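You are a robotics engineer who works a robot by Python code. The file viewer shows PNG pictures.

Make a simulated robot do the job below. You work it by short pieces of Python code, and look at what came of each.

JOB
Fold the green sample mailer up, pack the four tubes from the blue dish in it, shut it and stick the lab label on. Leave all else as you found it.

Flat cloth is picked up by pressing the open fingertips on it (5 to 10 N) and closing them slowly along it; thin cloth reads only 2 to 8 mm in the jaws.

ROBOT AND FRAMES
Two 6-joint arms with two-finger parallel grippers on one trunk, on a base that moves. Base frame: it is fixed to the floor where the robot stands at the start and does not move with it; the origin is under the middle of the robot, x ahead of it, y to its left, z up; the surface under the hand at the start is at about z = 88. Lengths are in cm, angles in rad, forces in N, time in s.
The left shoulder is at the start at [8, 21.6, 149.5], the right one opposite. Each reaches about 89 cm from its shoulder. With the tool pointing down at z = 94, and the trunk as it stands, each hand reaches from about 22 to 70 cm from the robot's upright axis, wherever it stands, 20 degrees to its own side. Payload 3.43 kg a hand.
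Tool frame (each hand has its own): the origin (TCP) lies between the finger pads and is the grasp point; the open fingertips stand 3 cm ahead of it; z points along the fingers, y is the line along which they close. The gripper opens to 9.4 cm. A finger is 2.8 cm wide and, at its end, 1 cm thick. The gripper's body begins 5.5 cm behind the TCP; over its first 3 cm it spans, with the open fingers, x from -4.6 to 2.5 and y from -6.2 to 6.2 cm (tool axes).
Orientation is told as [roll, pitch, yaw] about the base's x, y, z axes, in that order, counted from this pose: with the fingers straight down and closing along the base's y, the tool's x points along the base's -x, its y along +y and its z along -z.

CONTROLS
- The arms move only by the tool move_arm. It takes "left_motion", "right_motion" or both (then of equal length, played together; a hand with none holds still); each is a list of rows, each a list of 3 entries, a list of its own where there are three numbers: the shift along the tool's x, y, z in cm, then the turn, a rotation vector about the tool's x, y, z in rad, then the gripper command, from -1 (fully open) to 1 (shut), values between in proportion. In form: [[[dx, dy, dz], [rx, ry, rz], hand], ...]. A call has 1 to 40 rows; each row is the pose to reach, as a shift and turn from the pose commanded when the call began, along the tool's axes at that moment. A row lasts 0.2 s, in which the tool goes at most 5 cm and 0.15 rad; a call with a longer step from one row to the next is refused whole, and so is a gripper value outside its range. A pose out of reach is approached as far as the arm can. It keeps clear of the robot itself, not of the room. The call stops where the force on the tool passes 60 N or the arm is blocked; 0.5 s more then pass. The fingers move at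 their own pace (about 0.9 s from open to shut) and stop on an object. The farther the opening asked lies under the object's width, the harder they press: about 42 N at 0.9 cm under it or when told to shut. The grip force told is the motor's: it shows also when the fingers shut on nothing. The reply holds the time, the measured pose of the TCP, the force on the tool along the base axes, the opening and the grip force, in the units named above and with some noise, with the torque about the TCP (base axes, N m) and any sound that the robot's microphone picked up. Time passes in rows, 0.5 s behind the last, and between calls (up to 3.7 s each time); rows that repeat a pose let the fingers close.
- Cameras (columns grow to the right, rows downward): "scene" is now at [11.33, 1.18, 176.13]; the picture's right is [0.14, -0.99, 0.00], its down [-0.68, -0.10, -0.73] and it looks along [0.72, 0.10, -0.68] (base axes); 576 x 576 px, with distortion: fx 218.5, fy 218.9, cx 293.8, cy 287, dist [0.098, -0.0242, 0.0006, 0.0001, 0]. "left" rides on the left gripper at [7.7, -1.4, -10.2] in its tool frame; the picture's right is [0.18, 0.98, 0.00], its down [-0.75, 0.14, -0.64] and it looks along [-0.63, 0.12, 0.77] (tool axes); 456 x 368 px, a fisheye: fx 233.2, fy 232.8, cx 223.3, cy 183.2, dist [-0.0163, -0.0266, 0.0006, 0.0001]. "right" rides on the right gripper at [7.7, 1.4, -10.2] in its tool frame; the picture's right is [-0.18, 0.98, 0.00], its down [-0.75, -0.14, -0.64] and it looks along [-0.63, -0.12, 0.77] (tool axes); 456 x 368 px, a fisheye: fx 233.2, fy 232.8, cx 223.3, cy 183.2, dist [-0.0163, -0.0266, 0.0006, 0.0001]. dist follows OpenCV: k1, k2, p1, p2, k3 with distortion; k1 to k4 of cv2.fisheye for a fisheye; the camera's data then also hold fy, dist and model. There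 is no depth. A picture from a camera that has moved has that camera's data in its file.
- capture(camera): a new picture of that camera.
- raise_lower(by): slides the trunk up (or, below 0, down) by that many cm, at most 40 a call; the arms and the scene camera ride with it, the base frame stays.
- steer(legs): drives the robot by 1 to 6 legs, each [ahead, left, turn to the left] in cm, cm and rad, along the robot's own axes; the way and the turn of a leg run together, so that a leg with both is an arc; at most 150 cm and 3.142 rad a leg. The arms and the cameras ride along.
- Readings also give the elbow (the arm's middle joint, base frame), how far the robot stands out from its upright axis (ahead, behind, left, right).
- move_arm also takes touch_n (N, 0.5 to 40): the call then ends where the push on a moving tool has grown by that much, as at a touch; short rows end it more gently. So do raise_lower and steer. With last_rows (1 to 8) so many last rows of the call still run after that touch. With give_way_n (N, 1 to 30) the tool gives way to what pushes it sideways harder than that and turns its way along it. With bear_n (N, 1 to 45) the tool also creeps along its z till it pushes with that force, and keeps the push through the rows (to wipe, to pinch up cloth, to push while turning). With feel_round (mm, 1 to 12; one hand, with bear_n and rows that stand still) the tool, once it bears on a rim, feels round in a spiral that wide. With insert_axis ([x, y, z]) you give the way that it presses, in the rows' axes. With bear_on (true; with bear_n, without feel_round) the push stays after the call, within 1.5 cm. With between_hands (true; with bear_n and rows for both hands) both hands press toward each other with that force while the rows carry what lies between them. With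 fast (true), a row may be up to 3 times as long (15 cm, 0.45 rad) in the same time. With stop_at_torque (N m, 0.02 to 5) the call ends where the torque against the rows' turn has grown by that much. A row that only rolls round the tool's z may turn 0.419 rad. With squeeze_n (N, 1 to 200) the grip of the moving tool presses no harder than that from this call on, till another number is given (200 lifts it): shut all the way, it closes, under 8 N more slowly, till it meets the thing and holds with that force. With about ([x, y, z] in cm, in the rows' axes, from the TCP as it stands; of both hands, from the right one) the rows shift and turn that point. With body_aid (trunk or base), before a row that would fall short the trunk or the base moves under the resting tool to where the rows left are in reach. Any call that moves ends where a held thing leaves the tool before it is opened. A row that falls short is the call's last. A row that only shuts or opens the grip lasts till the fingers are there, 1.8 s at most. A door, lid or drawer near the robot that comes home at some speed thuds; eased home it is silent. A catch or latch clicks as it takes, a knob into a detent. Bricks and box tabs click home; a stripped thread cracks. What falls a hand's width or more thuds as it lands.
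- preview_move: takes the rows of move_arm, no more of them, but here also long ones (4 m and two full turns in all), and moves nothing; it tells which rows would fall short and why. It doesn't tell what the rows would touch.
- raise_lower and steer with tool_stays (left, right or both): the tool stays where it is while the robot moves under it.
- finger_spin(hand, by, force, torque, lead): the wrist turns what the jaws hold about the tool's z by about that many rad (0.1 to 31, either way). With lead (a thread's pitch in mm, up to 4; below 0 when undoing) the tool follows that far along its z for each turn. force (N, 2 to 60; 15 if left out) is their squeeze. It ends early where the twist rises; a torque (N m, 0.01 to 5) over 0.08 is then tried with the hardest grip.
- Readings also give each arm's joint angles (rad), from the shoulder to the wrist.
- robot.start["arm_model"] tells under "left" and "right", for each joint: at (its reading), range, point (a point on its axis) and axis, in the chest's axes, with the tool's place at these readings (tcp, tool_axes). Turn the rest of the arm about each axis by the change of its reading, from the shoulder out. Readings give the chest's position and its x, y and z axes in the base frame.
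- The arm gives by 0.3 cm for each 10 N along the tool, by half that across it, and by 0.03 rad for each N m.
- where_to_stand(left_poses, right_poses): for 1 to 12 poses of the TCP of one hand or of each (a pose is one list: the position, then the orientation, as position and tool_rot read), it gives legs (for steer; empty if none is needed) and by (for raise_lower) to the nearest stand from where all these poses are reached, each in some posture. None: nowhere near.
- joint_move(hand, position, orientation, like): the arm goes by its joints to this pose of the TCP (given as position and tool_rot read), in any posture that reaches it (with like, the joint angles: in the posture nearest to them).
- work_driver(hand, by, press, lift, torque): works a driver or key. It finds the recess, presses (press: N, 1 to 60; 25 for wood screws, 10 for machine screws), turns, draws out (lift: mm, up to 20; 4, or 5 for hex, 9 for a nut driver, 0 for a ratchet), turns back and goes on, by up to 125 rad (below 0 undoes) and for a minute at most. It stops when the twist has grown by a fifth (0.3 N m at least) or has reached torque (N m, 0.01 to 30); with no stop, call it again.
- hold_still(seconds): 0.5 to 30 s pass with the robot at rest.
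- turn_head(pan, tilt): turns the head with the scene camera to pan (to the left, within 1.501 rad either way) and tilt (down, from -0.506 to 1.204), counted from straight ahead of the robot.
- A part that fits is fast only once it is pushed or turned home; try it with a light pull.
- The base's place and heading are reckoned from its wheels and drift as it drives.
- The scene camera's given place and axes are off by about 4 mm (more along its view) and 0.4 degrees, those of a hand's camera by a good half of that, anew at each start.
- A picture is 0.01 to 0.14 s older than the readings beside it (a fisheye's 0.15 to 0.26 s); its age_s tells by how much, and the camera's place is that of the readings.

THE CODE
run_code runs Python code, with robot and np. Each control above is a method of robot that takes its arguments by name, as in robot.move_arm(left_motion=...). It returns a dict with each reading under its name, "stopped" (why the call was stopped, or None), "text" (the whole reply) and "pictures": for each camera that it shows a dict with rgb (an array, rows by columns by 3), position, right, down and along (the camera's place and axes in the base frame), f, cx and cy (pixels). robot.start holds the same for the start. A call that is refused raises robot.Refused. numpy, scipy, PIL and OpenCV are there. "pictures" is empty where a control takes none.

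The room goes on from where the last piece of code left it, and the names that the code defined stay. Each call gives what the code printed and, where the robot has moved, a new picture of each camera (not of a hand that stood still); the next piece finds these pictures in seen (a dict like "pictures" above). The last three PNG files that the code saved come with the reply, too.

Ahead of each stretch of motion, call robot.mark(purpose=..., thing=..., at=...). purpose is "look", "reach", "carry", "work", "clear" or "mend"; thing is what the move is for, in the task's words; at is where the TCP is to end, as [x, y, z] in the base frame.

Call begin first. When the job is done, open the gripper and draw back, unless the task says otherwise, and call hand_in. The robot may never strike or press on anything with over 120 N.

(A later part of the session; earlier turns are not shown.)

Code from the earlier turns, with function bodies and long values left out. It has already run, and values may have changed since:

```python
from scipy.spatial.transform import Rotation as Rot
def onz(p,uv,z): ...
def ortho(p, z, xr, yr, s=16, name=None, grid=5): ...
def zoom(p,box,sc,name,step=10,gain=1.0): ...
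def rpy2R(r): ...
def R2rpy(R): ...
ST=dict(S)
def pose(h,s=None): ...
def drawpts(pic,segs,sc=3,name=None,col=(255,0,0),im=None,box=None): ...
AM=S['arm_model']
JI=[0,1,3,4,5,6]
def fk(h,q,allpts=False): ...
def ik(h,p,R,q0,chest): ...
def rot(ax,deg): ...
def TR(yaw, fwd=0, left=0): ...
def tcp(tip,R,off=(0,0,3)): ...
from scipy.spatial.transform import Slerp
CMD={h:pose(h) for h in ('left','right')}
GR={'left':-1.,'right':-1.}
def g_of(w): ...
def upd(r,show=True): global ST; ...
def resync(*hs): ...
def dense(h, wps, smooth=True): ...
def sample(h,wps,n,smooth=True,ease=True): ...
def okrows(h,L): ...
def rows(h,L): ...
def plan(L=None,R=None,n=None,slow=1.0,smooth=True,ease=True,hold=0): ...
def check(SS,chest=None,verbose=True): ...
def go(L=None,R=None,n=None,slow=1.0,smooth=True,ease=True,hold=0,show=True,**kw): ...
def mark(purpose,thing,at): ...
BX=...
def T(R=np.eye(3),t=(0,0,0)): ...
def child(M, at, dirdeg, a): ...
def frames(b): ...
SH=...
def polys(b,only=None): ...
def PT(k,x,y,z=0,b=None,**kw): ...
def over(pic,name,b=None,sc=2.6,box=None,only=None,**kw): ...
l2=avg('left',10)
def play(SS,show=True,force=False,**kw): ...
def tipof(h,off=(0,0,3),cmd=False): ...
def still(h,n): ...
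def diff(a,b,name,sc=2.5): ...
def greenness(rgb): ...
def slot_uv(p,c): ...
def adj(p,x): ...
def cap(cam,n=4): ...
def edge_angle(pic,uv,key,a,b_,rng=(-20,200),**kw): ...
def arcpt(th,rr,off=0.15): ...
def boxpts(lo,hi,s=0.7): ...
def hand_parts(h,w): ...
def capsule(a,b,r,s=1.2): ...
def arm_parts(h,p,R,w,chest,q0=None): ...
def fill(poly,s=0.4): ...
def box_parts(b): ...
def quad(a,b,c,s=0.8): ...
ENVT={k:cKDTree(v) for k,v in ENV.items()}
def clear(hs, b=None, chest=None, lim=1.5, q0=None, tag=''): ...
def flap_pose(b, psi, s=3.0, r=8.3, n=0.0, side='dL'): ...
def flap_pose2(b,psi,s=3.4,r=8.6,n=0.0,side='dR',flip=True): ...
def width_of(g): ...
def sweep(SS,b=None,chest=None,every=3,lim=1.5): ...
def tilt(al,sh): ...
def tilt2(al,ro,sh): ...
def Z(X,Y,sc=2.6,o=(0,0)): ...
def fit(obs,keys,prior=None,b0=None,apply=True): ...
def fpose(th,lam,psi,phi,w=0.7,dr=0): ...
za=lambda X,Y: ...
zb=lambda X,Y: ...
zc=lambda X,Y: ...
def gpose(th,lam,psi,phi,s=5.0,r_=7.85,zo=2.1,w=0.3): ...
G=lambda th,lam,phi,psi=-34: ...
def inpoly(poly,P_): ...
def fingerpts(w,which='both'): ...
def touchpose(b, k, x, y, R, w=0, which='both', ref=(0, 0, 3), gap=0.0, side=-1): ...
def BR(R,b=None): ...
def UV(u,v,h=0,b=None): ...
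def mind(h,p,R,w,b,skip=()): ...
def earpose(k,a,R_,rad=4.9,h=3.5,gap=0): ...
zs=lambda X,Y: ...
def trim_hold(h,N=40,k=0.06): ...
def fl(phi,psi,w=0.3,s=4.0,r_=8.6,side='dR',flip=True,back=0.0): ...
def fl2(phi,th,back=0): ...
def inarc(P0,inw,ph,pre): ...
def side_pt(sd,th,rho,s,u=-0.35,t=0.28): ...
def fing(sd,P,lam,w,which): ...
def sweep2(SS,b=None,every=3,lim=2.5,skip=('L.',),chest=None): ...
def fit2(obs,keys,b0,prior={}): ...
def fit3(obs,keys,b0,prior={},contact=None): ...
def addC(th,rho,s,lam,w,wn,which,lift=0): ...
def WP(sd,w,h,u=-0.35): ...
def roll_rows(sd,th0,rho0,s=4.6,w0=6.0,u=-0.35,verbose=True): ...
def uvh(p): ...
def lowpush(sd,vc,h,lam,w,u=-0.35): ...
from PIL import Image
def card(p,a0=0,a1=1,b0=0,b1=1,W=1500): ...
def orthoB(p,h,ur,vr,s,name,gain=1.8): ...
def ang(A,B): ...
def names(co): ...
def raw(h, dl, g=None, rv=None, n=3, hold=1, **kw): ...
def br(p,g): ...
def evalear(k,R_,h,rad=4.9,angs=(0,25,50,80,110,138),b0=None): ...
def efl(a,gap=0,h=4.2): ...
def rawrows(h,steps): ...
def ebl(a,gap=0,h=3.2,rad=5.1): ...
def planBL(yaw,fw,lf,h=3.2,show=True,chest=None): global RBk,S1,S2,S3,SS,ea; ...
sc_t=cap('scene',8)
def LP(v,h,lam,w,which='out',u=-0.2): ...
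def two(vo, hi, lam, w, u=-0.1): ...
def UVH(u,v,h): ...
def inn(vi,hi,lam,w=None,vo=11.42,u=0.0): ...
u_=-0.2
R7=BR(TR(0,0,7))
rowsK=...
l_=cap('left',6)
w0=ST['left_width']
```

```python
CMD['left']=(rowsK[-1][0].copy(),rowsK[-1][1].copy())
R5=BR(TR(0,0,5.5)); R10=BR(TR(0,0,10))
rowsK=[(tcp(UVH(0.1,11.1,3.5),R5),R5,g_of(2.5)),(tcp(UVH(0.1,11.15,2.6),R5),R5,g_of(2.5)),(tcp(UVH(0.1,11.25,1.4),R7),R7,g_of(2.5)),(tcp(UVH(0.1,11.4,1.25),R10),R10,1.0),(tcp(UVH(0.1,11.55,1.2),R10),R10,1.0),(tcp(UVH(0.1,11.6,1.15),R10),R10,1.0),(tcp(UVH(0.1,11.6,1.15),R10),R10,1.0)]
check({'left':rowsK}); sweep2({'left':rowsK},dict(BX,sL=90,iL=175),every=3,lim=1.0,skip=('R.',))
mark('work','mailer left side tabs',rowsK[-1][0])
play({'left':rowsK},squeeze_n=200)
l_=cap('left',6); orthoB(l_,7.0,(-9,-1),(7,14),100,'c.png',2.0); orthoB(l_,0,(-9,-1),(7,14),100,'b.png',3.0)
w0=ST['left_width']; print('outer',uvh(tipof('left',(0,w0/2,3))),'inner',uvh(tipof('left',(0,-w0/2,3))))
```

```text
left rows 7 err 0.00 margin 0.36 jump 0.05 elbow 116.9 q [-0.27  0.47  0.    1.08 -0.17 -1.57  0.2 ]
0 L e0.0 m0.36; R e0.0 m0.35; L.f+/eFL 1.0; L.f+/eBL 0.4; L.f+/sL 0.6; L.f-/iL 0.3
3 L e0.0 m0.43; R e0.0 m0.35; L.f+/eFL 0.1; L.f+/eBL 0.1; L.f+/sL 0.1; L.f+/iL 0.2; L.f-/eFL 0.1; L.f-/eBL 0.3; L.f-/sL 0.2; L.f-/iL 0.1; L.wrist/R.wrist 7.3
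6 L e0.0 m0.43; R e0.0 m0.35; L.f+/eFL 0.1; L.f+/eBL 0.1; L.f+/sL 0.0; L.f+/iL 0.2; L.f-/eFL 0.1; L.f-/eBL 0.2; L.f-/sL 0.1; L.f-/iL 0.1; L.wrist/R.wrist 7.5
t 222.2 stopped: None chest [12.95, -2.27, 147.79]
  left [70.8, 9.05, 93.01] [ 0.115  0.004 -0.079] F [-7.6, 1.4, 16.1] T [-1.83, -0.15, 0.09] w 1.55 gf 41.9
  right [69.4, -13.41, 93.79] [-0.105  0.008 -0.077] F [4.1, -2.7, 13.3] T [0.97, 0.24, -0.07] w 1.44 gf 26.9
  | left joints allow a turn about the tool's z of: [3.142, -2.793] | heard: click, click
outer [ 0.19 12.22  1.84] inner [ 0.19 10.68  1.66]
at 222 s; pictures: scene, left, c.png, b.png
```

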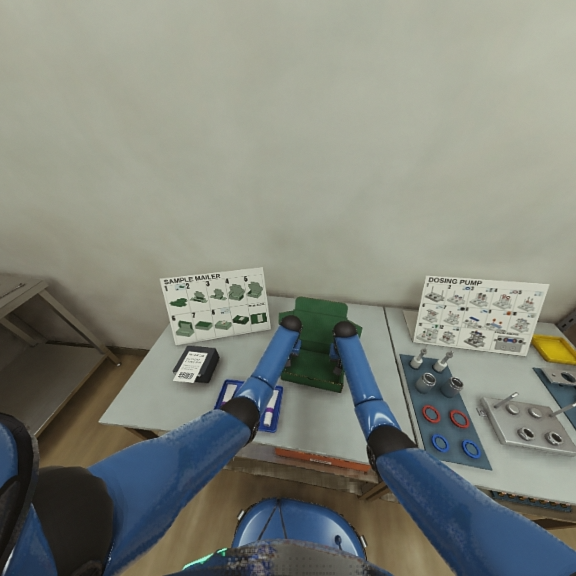

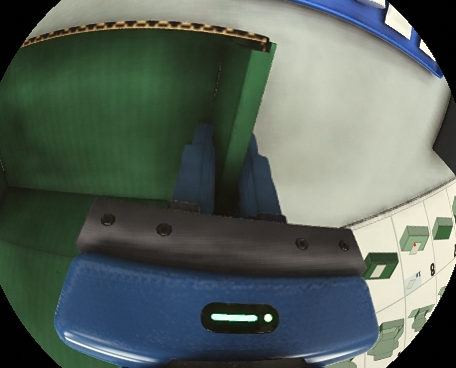

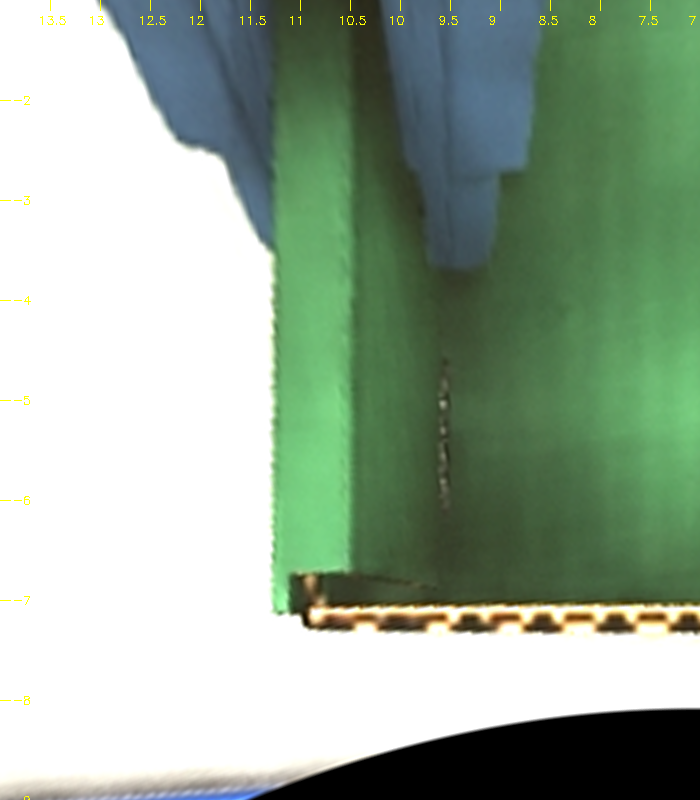

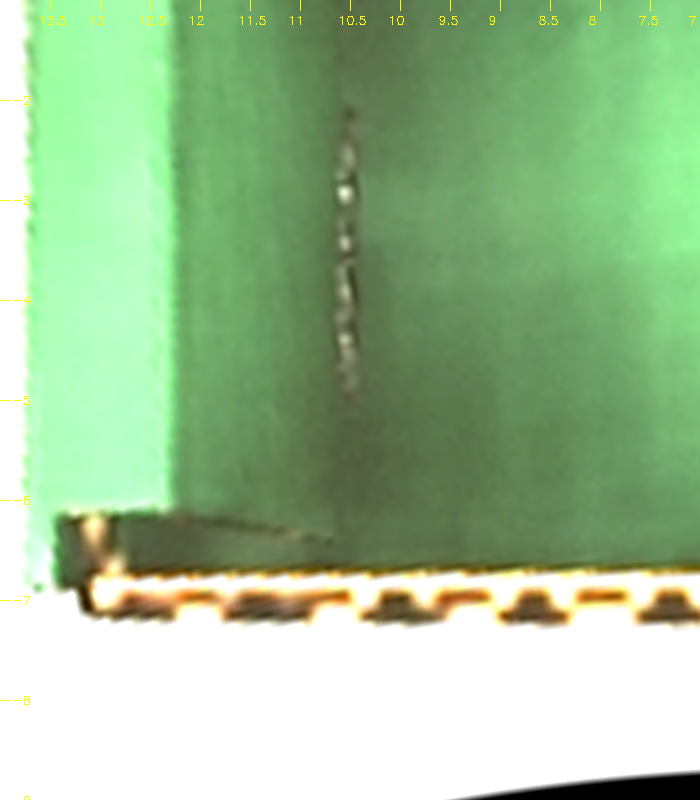

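```python
BX.update(sL=90,iL=180,eFL=90,eBL=90,eFR=90,eBR=90,front=87)
ortho(br(sc_t,1.3),90.0,(43,64),(5,35),s=36,name='a.png',grid=2)
ortho(br(l2,1.2),90.0,(43,64),(5,35),s=36,name='b.png',grid=2)
zoom(sc_t,(205,370,295,440),12,'c.png',step=10,gain=1.3)
```

```text
at 222 s; pictures: a.png, b.png, c.png
```

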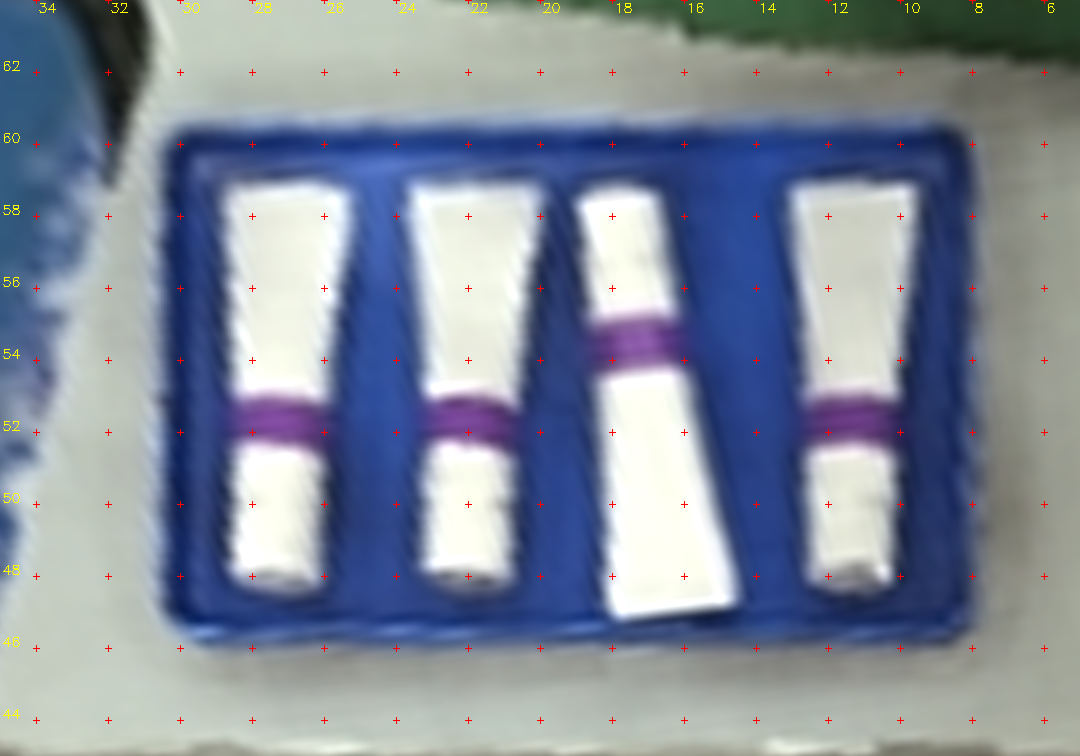

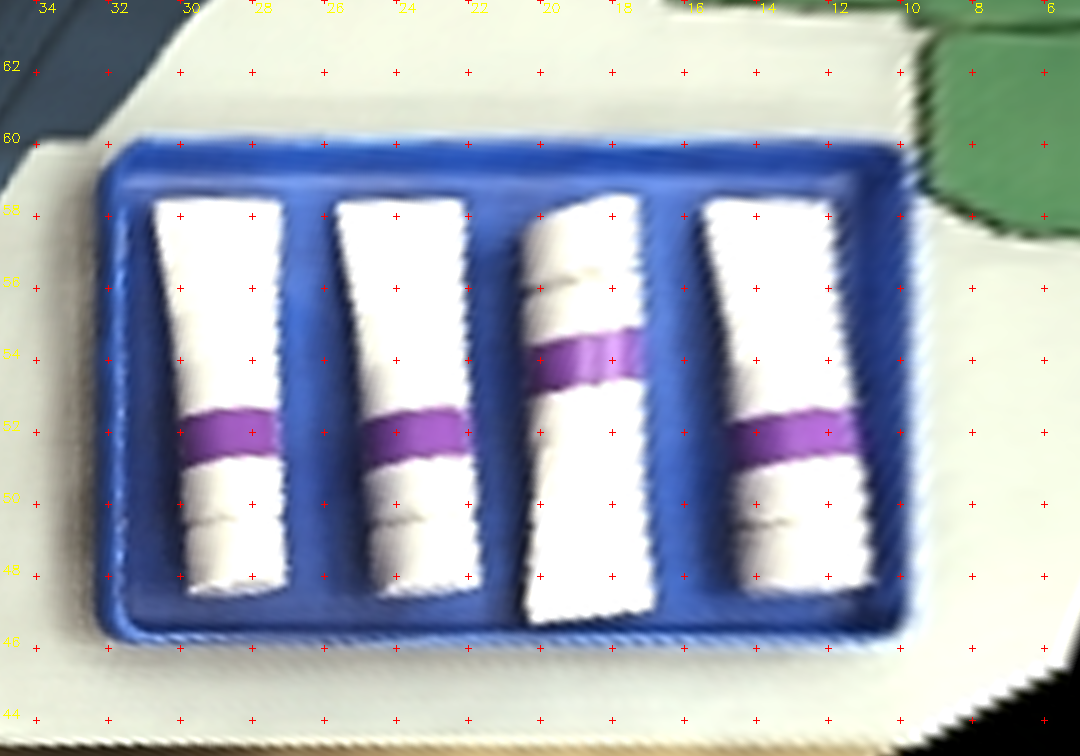

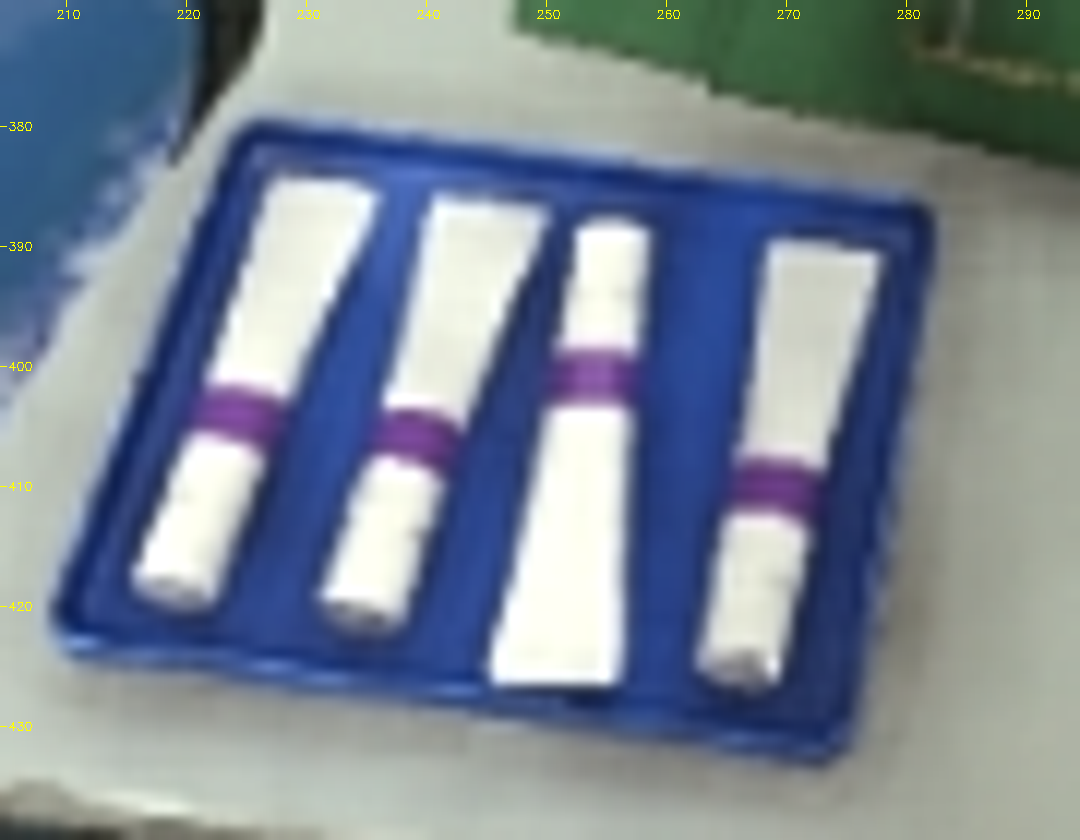

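```python
print(SH); print(ENVT)
s=cap('scene'); Image.fromarray(np.clip(s['rgb'],0,255).astype(np.uint8)).resize((1152,1152),Image.BICUBIC).save('s.png')
l=cap('left'); r=cap('right'); zoom(l,(0,0,456,368),2,'l.png',50,1.6); zoom(r,(0,0,456,368),2,'r.png',50,1.6)
```

```text
{'base': [(-7.25, -11.35), (7.25, -11.35), (7.25, 11.35), (-7.25, 11.35)], 'front': [(0, -11.05), (6.8, -11.05), (6.8, 11.05), (0, 11.05)], 'back': [(0, -11.05), (6.75, -11.05), (6.75, 11.05), (0, 11.05)], 'eFL': array([[0.  , 0.4 ],
       [6.75, 0.4 ],
       [6.75, 5.2 ],
       [4.4 , 6.35],
       [0.  , 6.6 ]]), 'eFR': array([[ 0.  , -0.4 ],
       [ 6.75, -0.4 ],
       [ 6.75, -5.2 ],
       [ 4.4 , -6.35],
       [ 0.  , -6.6 ]]), 'eBL': array([[ 0.  , -0.4 ],
       [ 6.75, -0.4 ],
       [ 6.75, -5.2 ],
       [ 4.4 , -6.35],
       [ 0.  , -6.6 ]]), 'eBR': array([[0.  , 0.4 ],
       [6.75, 0.4 ],
       [6.75, 5.2 ],
       [4.4 , 6.35],
       [0.  , 6.6 ]]), 'lid': [(0, -10.3), (14.1, -10.3), (14.1, 10.3), (0, 10.3)], 'tuck': [(0, -9.85), (5, -9.85), (6.1, -8.7), (6.1, 8.7), (5, 9.85), (0, 9.85)], 'dL': array([[  0.  ,  -0.3 ],
       [  1.5 ,  -0.75],
       [  3.  ,  -1.9 ],
       [  4.7 ,  -4.2 ],
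       [  5.85,  -6.8 ],
       [  5.85, -11.3 ],
       [  0.  , -13.4 ]]), 'dR': array([[ 0.  ,  0.3 ],
       [ 1.5 ,  0.75],
       [ 3.  ,  1.9 ],
       [ 4.7 ,  4.2 ],
       [ 5.85,  6.8 ],
       [ 5.85, 11.3 ],
       [ 0.  , 13.4 ]]), 'sL': [(0, -7.3), (6.8, -7.3), (6.8, 7.3), (0, 7.3)], 'iL': [(0, -7), (6.45, -6.75), (6.45, 6.75), (0, 7)], 'sR': [(0, -7.3), (6.8, -7.3), (6.8, 7.3), (0, 7.3)], 'iR': [(0, -7), (6.45, -6.75), (6.45, 6.75), (0, 7)]}
{'card': <scipy.spatial._ckdtree.cKDTree object at 0x7fe6b4a4bed0>, 'card2': <scipy.spatial._ckdtree.cKDTree object at 0x7fe6b4a4bf40>, 'dish': <scipy.spatial._ckdtree.cKDTree object at 0x7fe6b40f4040>, 'stand': <scipy.spatial._ckdtree.cKDTree object at 0x7fe6b40f40b0>, 'label': <scipy.spatial._ckdtree.cKDTree object at 0x7fe6b40f4120>, 'cyl': <scipy.spatial._ckdtree.cKDTree object at 0x7fe6b40f4190>, 'piston': <scipy.spatial._ckdtree.cKDTree object at 0x7fe6b40f4200>}
at 222 s; pictures: s.png, l.png, r.png
```

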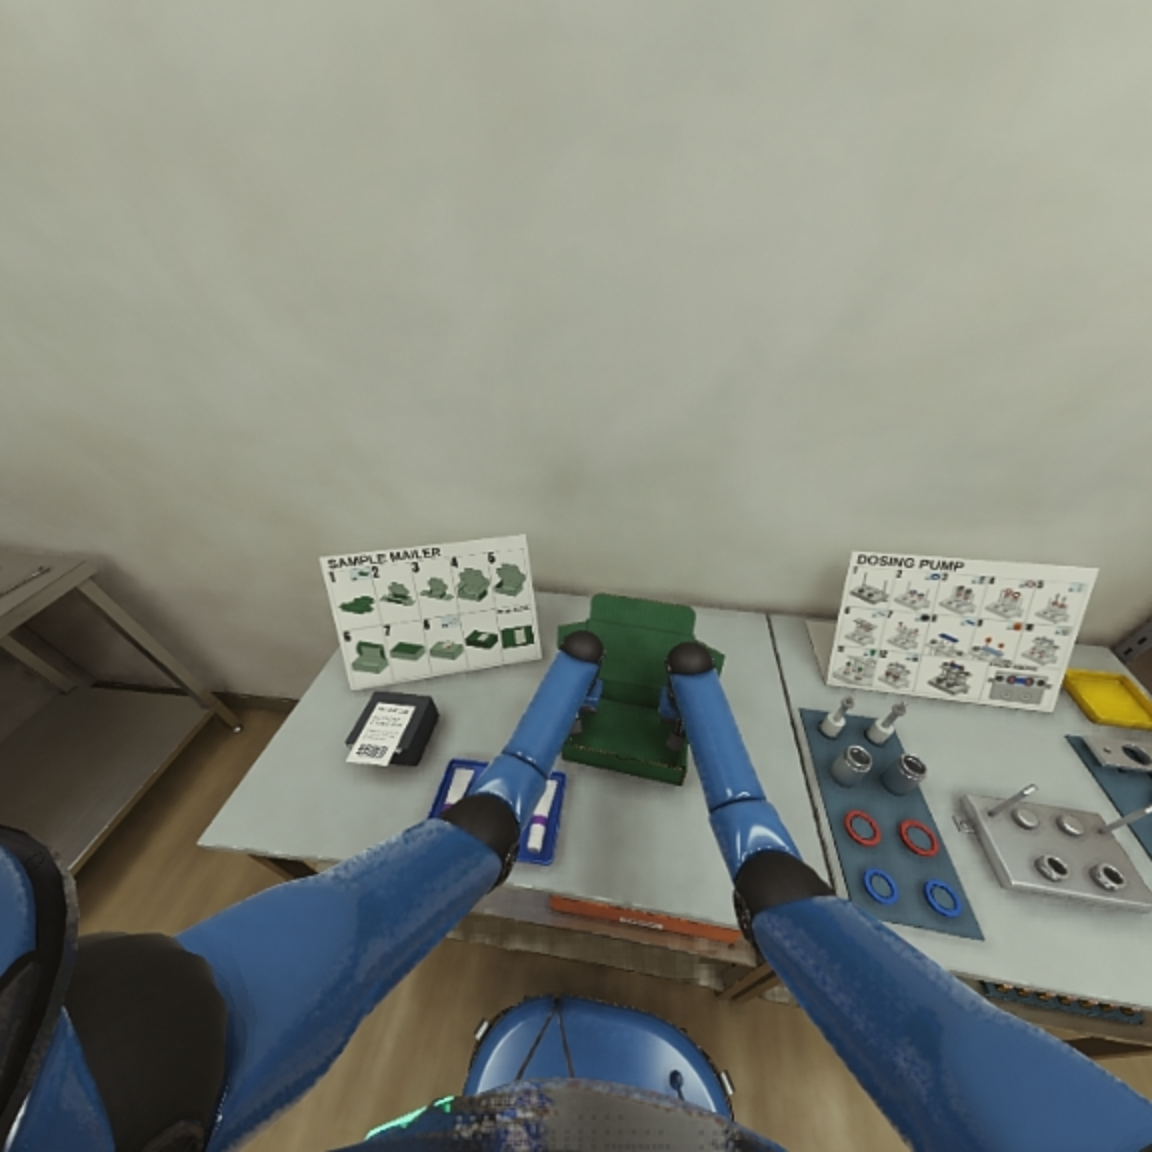

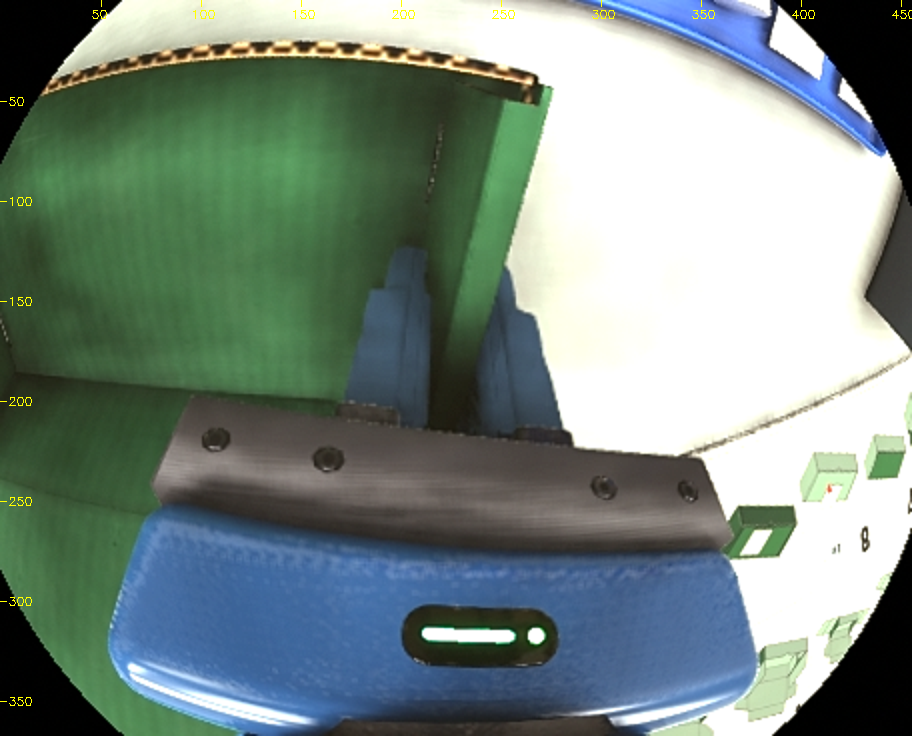

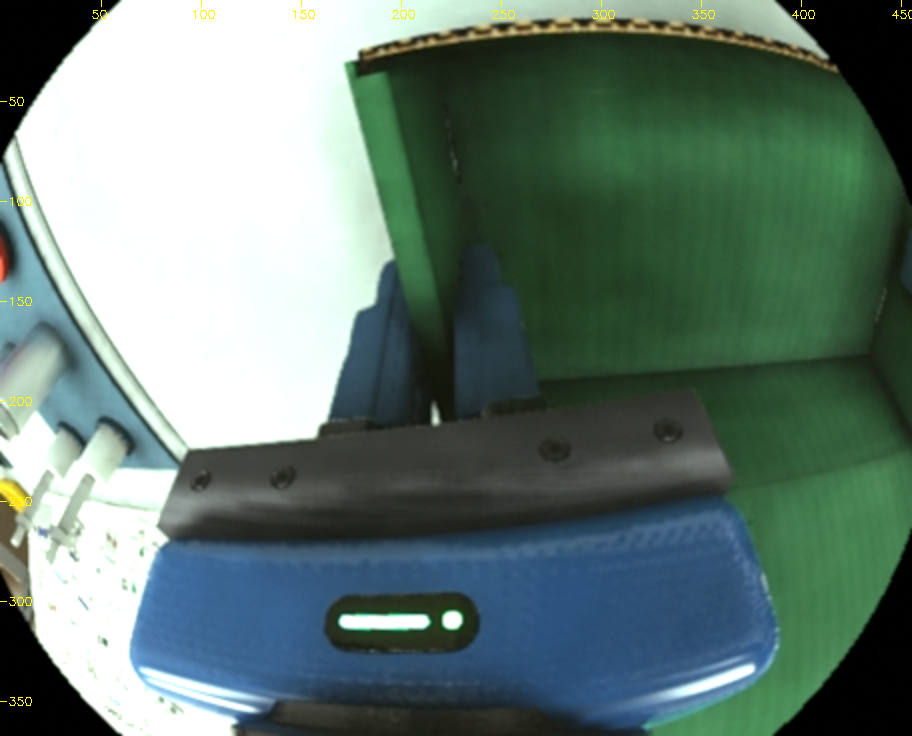

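```python
g=g_of(4.0)
rowsD={}
for h in ('left','right'):
    R=CMD[h][1]
    zs=[0.2,0.45,0.6,0.7,0.9,2.0,4.0,6.3,8.0,8.8]
    rowsD[h]=[[list(map(float,R.T@np.array([0,0,z]))),[0,0,0],g] for z in zs]
mark('clear','mailer side walls',CMD['left'][0]+[0,0,8.8])
r=robot.move_arm(left_motion=rowsD['left'],right_motion=rowsD['right']); upd(r); GR['left']=GR['right']=g; resync()
l=cap('left'); rr_=cap('right'); s=cap('scene')
over(l,'l.png',sc=2.2); over(rr_,'r.png',sc=2.2); over(s,'s.png',sc=6,box=(225,270,410,410))
```

```text
t 225.3 stopped: None chest [13.5, -2.19, 147.78]
  left [71.01, 8.99, 101.2] [ 0.173  0.002 -0.082] F [0.7, -0.3, -0.9] T [0.02, -0.02, -0.02] w 4.04 gf 0.0
  right [69.55, -13.22, 102.15] [-0.137  0.011 -0.078] F [-0.1, -0.2, 0.0] T [0.0, -0.02, -0.03] w 4.01 gf 0.1
  | left joints allow a turn about the tool's z of: [3.142, -2.793] | right joints allow a turn about the tool's z of: [2.618, -3.316]
at 225 s; pictures: scene, right, left, l.png, r.png, s.png
```

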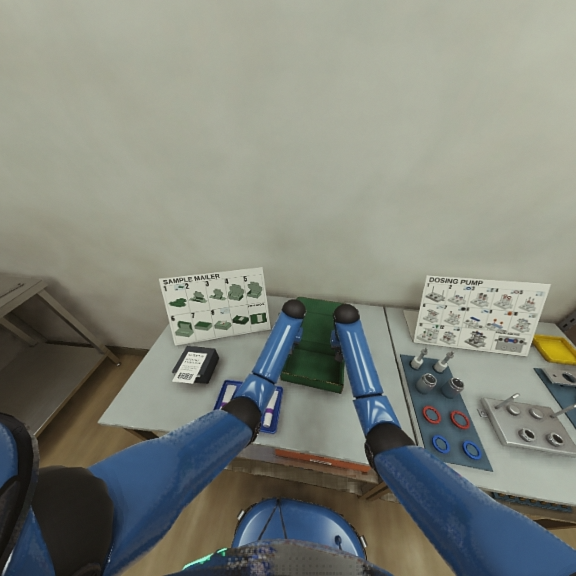

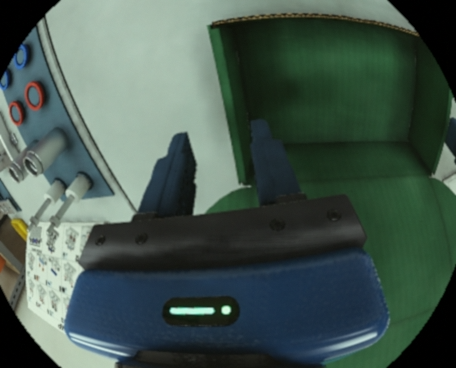

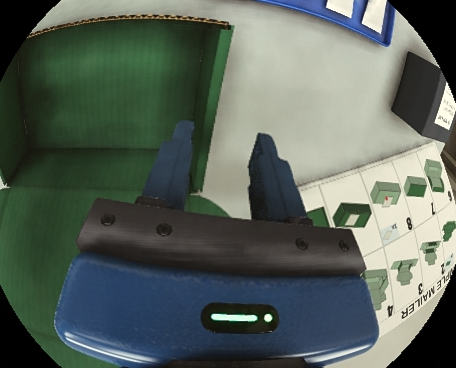

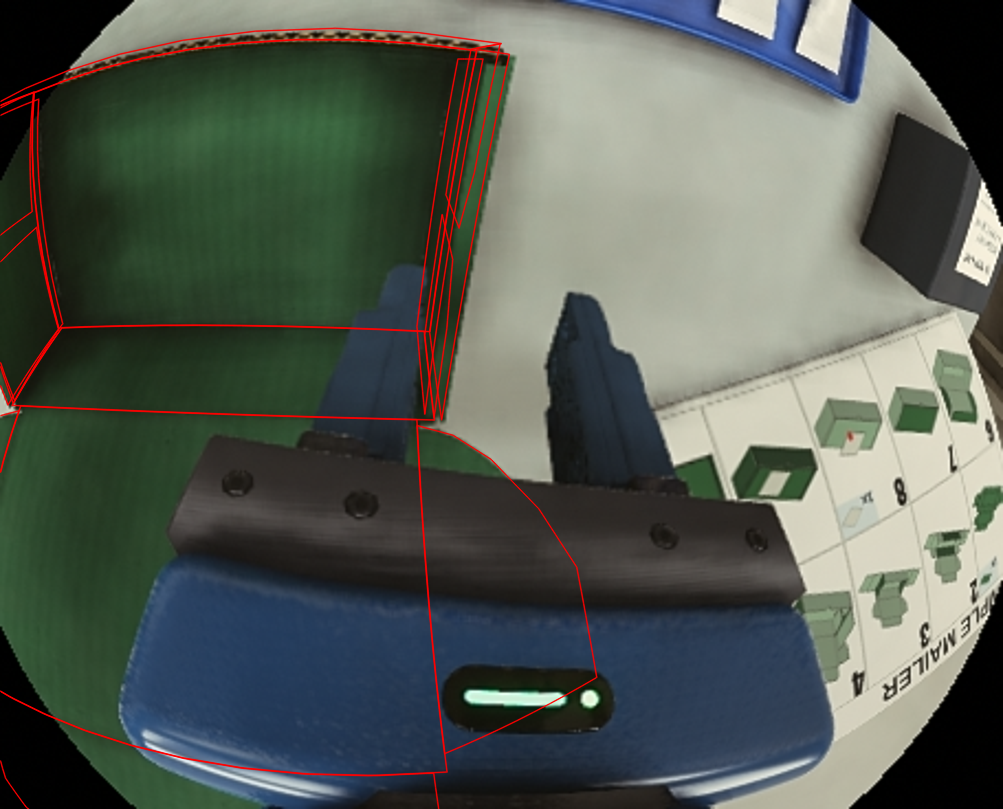

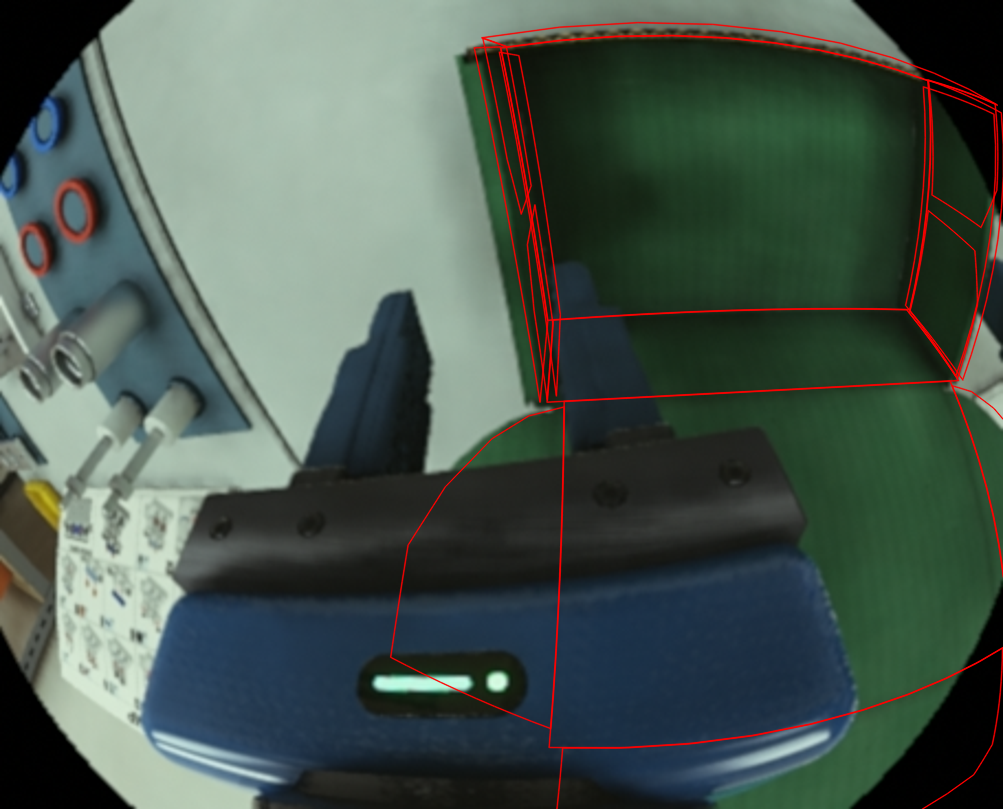

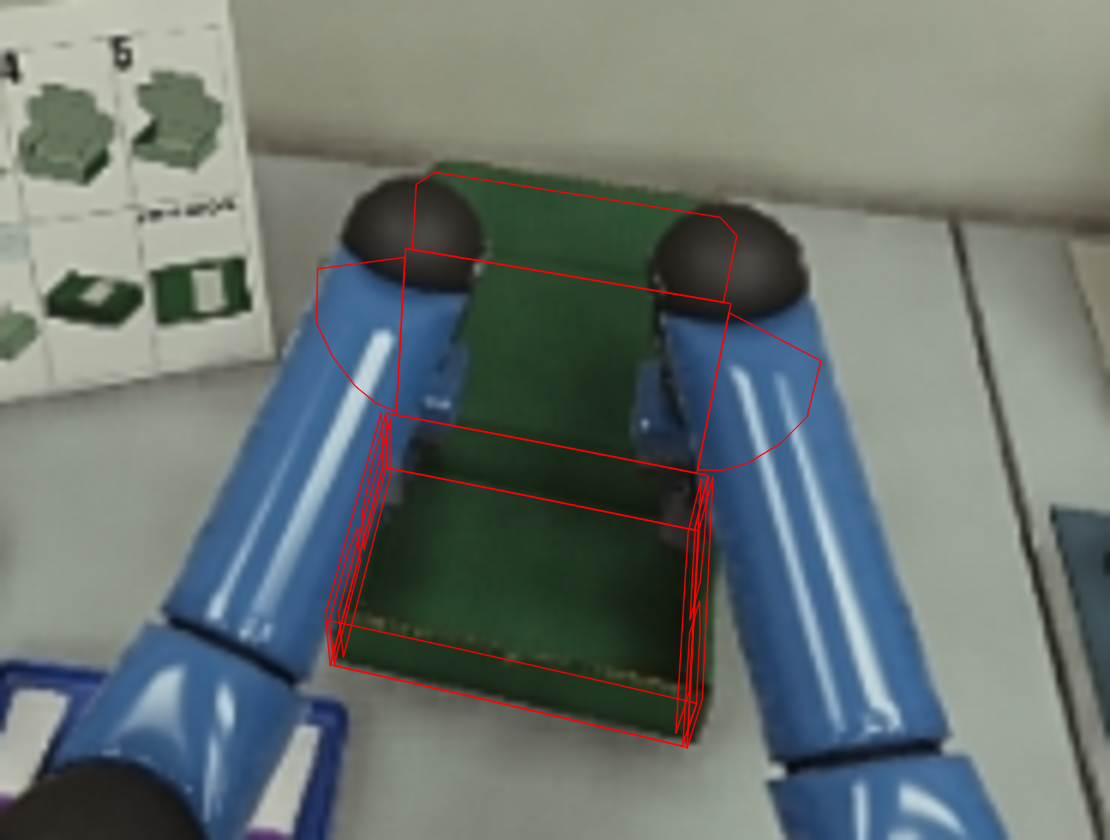

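```python
zoom(l,(150,0,300,220),5,'l.png',10,1.8); zoom(rr_,(180,0,456,220),4,'r.png',10,1.8)
l5,r5,s5=l,rr_,s
```

```text
at 225 s; pictures: l.png, r.png
```

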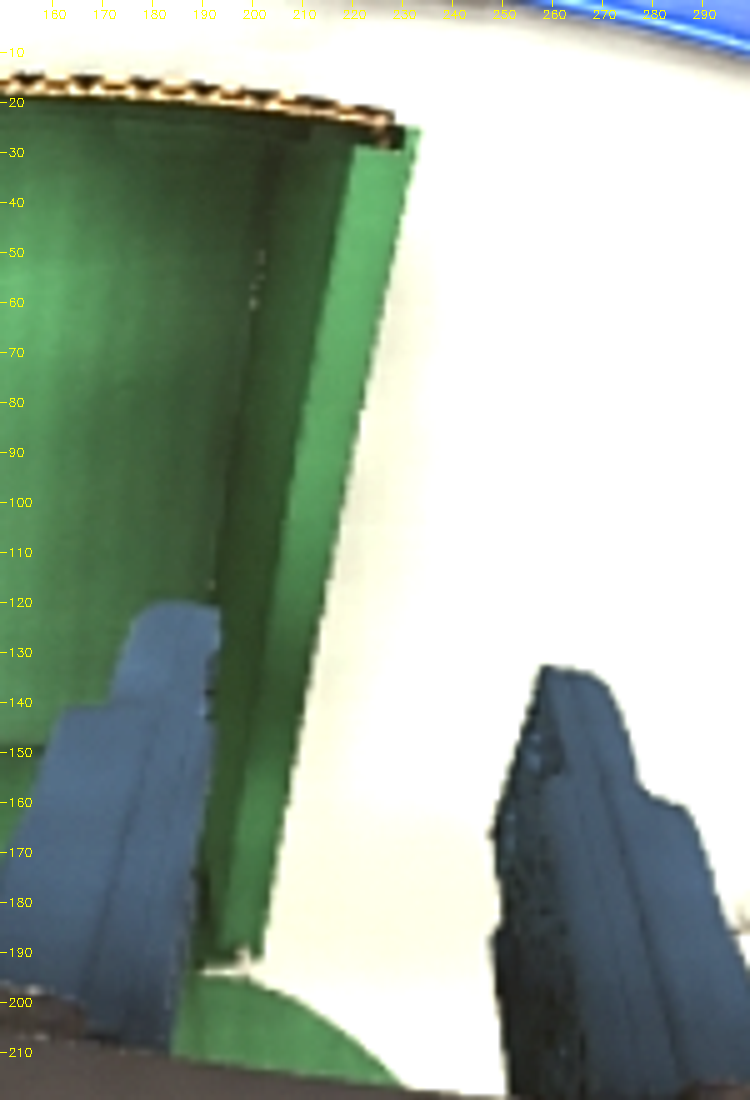

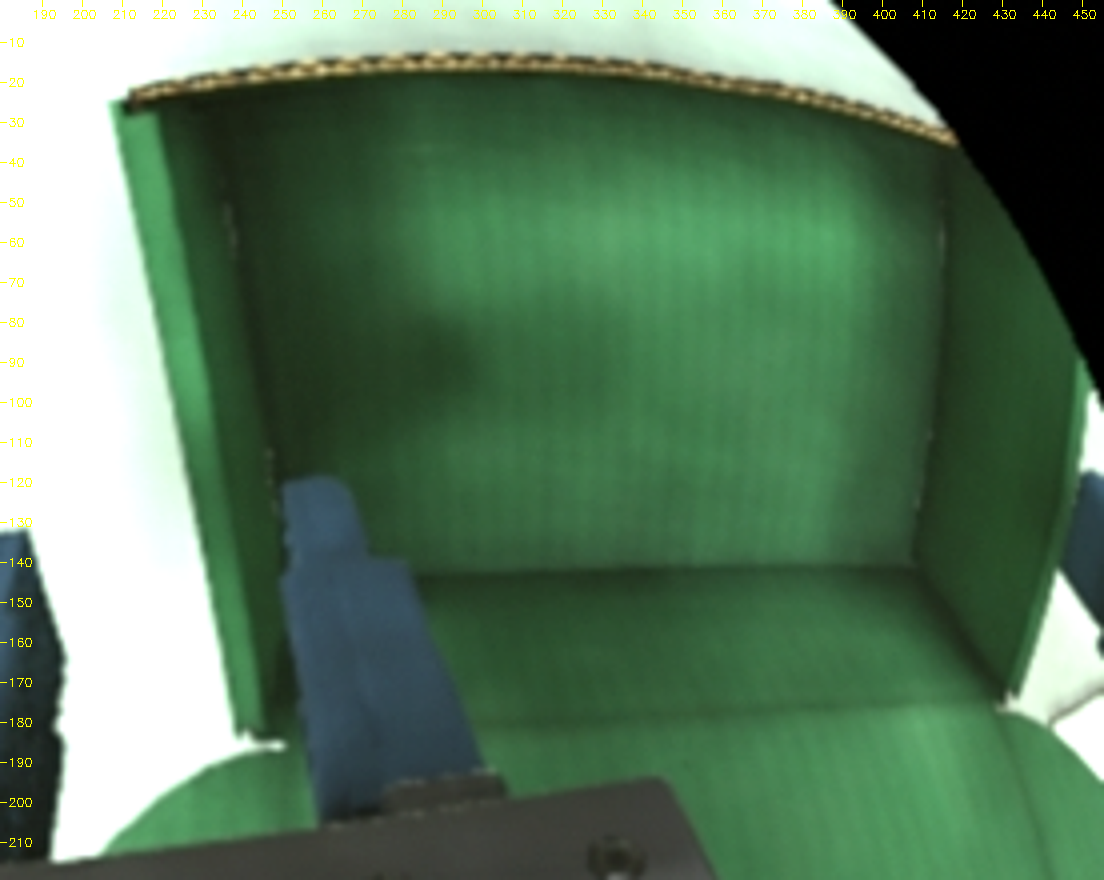

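```python
for z in (95.1,95.4):
    print('z',z)
    for n_,p_,uv in [('LoF',l5,(233,25)),('LiF',l5,(220,29)),('LoB',l5,(202,191)),('LiB',l5,(194,191)),('RoF',r5,(207,25)),('RiF',r5,(218,26)),('RoB',r5,(238.5,183)),('RiB',r5,(245,183)),('R:LiB',r5,(432,173))]:
        print(n_,uvh(onz(p_,uv,z)))
print('floor',uvh(onz(r5,(408,140.5),88.28)),uvh(onz(r5,(290,142.5),88.28)),uvh(onz(l5,(150,149.5),88.28)))
print(AM['right']['range'],JI)
print(ST['left_joint angles'],ST['right_joint angles'])
```

```text
z 95.1
LoF [-7.27 11.48  6.82]
LiF [-6.82 10.69  6.82]
LoB [ 7.36 11.52  6.82]
LiB [ 7.38 10.76  6.82]
RoF [ -7.13 -11.96   6.82]
RiF [ -6.9  -11.21   6.82]
RoB [  7.33 -11.98   6.82]
RiB [  7.37 -11.35   6.82]
R:LiB [ 7.35 10.37  6.82]
z 95.4
LoF [-7.27 11.42  7.12]
LiF [-6.83 10.64  7.12]
LoB [ 7.09 11.45  7.12]
LiB [ 7.11 10.71  7.12]
RoF [ -7.13 -11.9    7.12]
RiF [ -6.9  -11.16   7.12]
RoB [  7.08 -11.92   7.12]
RiB [  7.12 -11.3    7.12]
R:LiB [ 7.1  10.03  7.12]
floor [ 7.3  10.37  0.  ] [ 7.25 -6.4   0.  ] [7.4  6.14 0.  ]
[[-1.8675, 1.8675], [-1.15192, 2.16421], [0.0, 0.0], [0.03491, 2.56563], [-2.86234, 2.86234], [-2.00713, 2.00713], [-3.00197, 3.00197]] [0, 1, 3, 4, 5, 6]
[-0.269, 0.461, 0.0, 1.365, -0.176, -1.855, 0.145] [-0.272, 0.447, 0.0, 1.415, -0.133, -1.916, 0.302]
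at 225 s; pictures: none, as the robot has not moved
```

```python
c=UV(0.08,-0.22); BX=dict(BX,x=float(c[0]),y=float(c[1])); print(BX)
FLIP=np.diag([-1.,-1,1])
def ikm(h,p,R,ch):
    best=None
    sg=1 if h=='left' else -1
    for q0 in (ST[h+'_joint angles'],[-0.3,0.4,0,1.2,1.2,-1.2,0],[-0.3,0.4,0,1.2,-1.2,-1.2,0],[-0.3,0.4,0,1.2,0,-1.2,2],[-0.3,0.4,0,1.2,0,-1.2,-2]):
        q,e,m=ik(h,p,R,q0,np.array(ch))
        if best is None or (e<0.05,m)>(best[1]<0.05,best[2]): best=(q,e,m)
    return best
for flip in (0,1):
  for psi in (-40,-20,0):
    print('flip',flip,'psi',psi)
    for side,h in (('dL','left'),('dR','right')):
        out=[];q=None
        for a in (0,45,90,115,130,140):
            b=dict(BX,**{side:a}); p,R=flap_pose(b,psi,s=3.3,r=8.5,side=side)
            if flip: R=R@FLIP
            ch=[13.5,-2.19,138]
            q,e,m=ikm(h,p,R,ch) if q is None else ik(h,p,R,q,np.array(ch))
            out.append('%d: e%.1f m%.2f %s'%(a,e,m,mind(h,p,R,0.4,b,skip=(side,))))
        print('  ',h,' | '.join(out))
```

```text
{'x': 69.7661582242228, 'y': -2.226673603669809, 'yaw': -4.6, 'z': 88.28, 'front': 87, 'back': 89, 'eFL': 90, 'eFR': 90, 'eBL': 90, 'eBR': 90, 'sL': 90, 'sR': 90, 'iL': 180, 'iR': 180, 'lid': -13.0, 'dL': 0, 'dR': 4, 'tuck': 0}
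flip 0 psi -40
   left 0: e0.0 m0.16 (np.float64(7.0), np.float64(0.3)) | 45: e0.0 m0.35 (8, np.float64(0.3)) | 90: e4.8 m0.00 (8, np.float64(0.3)) | 115: e12.4 m0.00 (8, np.float64(0.1)) | 130: e16.6 m0.00 (8, np.float64(0.1)) | 140: e19.3 m0.00 (8, np.float64(0.1))
   right 0: e0.0 m0.12 (8, np.float64(0.3)) | 45: e0.0 m0.36 (8, np.float64(0.3)) | 90: e7.5 m0.00 (8, np.float64(0.3)) | 115: e14.8 m0.00 (8, np.float64(0.1)) | 130: e18.7 m0.00 (8, np.float64(0.1)) | 140: e21.1 m0.00 (8, np.float64(0.1))
flip 0 psi -20
   left 0: e0.4 m0.18 (np.float64(5.3), np.float64(0.3)) | 45: e11.6 m0.00 (8, np.float64(0.3)) | 90: e21.0 m0.00 (8, np.float64(0.2)) | 115: e24.0 m0.00 (8, np.float64(0.1)) | 130: e26.7 m0.00 (8, np.float64(0.1)) | 140: e28.9 m0.00 (8, np.float64(0.1))
   right 0: e0.0 m0.22 (np.float64(5.3), np.float64(0.3)) | 45: e0.0 m0.48 (8, np.float64(0.3)) | 90: e6.9 m0.00 (8, np.float64(0.2)) | 115: e14.7 m0.00 (8, np.float64(0.1)) | 130: e18.7 m0.00 (8, np.float64(0.1)) | 140: e21.0 m0.00 (8, np.float64(0.1))
flip 0 psi 0
   left 0: e1.7 m0.18 (np.float64(3.2), np.float64(0.4)) | 45: e0.0 m0.92 (8, np.float64(0.4)) | 90: e4.1 m0.00 (8, np.float64(0.4)) | 115: e12.5 m0.00 (8, np.float64(0.1)) | 130: e17.4 m0.00 (8, np.float64(0.1)) | 140: e0.0 m0.58 (8, np.float64(0.1))
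   right 0: e0.0 m0.28 (np.float64(0.1), np.float64(0.4)) | 45: e0.0 m0.85 (8, np.float64(0.4)) | 90: e6.7 m0.00 (8, np.float64(0.4)) | 115: e15.1 m0.00 (8, np.float64(0.1)) | 130: e0.0 m0.58 (8, np.float64(0.1)) | 140: e0.0 m0.42 (8, np.float64(0.1))
flip 1 psi -40
   left 0: e0.0 m0.16 (np.float64(7.8), np.float64(0.3)) | 45: e0.0 m0.35 (8, np.float64(0.3)) | 90: e0.0 m0.45 (8, np.float64(0.3)) | 115: e0.0 m0.36 (8, np.float64(0.1)) | 130: e0.0 m0.28 (8, np.float64(0.1)) | 140: e0.0 m0.22 (8, np.float64(0.1))
   right 0: e0.0 m0.12 (np.float64(6.8), np.float64(0.3)) | 45: e0.0 m0.37 (8, np.float64(0.3)) | 90: e0.0 m0.41 (8, np.float64(0.3)) | 115: e0.0 m0.28 (8, np.float64(0.1)) | 130: e0.0 m0.19 (8, np.float64(0.1)) | 140: e0.0 m0.13 (8, np.float64(0.1))
flip 1 psi -20
   left 0: e0.4 m0.18 (np.float64(5.6), np.float64(0.3)) | 45: e0.0 m0.64 (8, np.float64(0.3)) | 90: e0.0 m0.66 (8, np.float64(0.2)) | 115: e0.0 m0.69 (8, np.float64(0.1)) | 130: e0.0 m0.52 (8, np.float64(0.1)) | 140: e0.0 m0.41 (8, np.float64(0.1))
   right 0: e0.0 m0.22 (np.float64(5.3), np.float64(0.3)) | 45: e0.0 m0.72 (8, np.float64(0.3)) | 90: e0.0 m0.63 (8, np.float64(0.2)) | 115: e0.0 m0.57 (8, np.float64(0.1)) | 130: e0.0 m0.40 (8, np.float64(0.1)) | 140: e0.0 m0.29 (8, np.float64(0.1))
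flip 1 psi 0
   left 0: e1.7 m0.18 (np.float64(3.2), np.float64(0.4)) | 45: e0.0 m0.92 (np.float64(5.9), np.float64(0.4)) | 90: e0.0 m0.71 (np.float64(5.5), np.float64(0.4)) | 115: e0.0 m0.90 (np.float64(7.3), np.float64(0.1)) | 130: e0.0 m0.74 (8, np.float64(0.1)) | 140: e0.0 m0.58 (8, np.float64(0.1))
   right 0: e0.0 m0.28 (np.float64(0.1), np.float64(0.4)) | 45: e0.0 m0.85 (8, np.float64(0.4)) | 90: e0.0 m0.68 (8, np.float64(0.4)) | 115: e0.0 m0.84 (8, np.float64(0.1)) | 130: e0.0 m0.58 (8, np.float64(0.1)) | 140: e0.0 m0.42 (8, np.float64(0.1))
at 225 s; pictures: none, as the robot has not moved
```

```python
def fpose(b,side,s=5.2,r=8.3,psi=-25,n=0.0,back=0.0):
    p,R=flap_pose(b,psi,s=s,r=r,n=n,side=side); R=R@FLIP
    return p-R[:,2]*back,R
pp,Rp=fpose(BX,'dR',back=6)
Rm=Slerp([0,1],Rot.from_matrix(np.array([CMD['right'][1],Rp])))(0.55).as_matrix()
pL=np.array([52.8,11.8,99.0])
SS=plan(L=[((65,10,102),None,g_of(4.2)),(pL,TR(0),g_of(4.2))],R=[((68.5,-19,105),Slerp([0,1],Rot.from_matrix(np.array([CMD['right'][1],Rp])))(0.15).as_matrix()),((69,-25,106),Rm,g_of(3.0))],slow=1.2)
check(SS); sweep2(SS,BX,2,2.5,skip=())
print(pp)
```

```text
left rows 9 err 0.00 margin 0.01 jump 0.12 elbow 111.4 q [-0.24 -0.07  0.    2.01  0.   -1.94  0.24]
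right rows 9 err 0.00 margin 0.07 jump 0.15 elbow 113.8 q [ 0.27  0.28  0.    1.69  0.61 -1.81 -0.67]
0 L e0.0 m0.14; R e0.0 m0.08
2 L e0.0 m0.05; R e0.0 m0.08
4 L e0.0 m0.01; R e0.0 m0.14
6 L e0.0 m0.03; R e0.0 m0.18
8 L e0.0 m0.06; R e0.0 m0.20
[ 77.46266006 -23.83522792 105.68854831]
at 225 s; pictures: none, as the robot has not moved
```

```python
pL=np.array([52.2,11.8,99.0])
SS=plan(L=[((65,10,102),BR(TR(0,4,-6)),g_of(4.2)),(pL,TR(0,6),g_of(4.2))],R=[((68.5,-19,105),Slerp([0,1],Rot.from_matrix(np.array([CMD['right'][1],Rp])))(0.15).as_matrix()),((69,-25,106),Rm,g_of(3.0))],slow=1.2)
check(SS)
mark('reach','first tube',pL); play(SS)
l=cap('left'); s=cap('scene')
zoom(l,(0,0,456,368),2.2,'l.png',50,1.0); ortho(l,89.6,(43,64),(5,34),36,'o.png',grid=2)
```

```text
left rows 9 err 0.00 margin 0.11 jump 0.13 elbow 111.4 q [-0.26 -0.14  0.    2.08 -0.03 -1.84  0.25]
right rows 9 err 0.00 margin 0.07 jump 0.15 elbow 113.8 q [ 0.27  0.28  0.    1.69  0.61 -1.81 -0.67]
t 227.7 stopped: None chest [13.51, -2.18, 147.78]
  left [52.12, 11.85, 99.07] [ 0.    -0.102  0.   ] F [0.1, 0.3, 0.2] T [0.01, 0.01, 0.0] w 4.19 gf 0.1
  right [69.09, -25.14, 105.8] [ 0.344 -0.504  0.508] F [0.5, 0.7, -0.2] T [-0.01, -0.02, -0.01] w 3.07 gf 0.1
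  | left joints allow a turn about the tool's z of: [3.142, -2.618] | right joints allow a turn about the tool's z of: [3.665, -2.269]
at 228 s; pictures: scene, right, left, l.png, o.png
```

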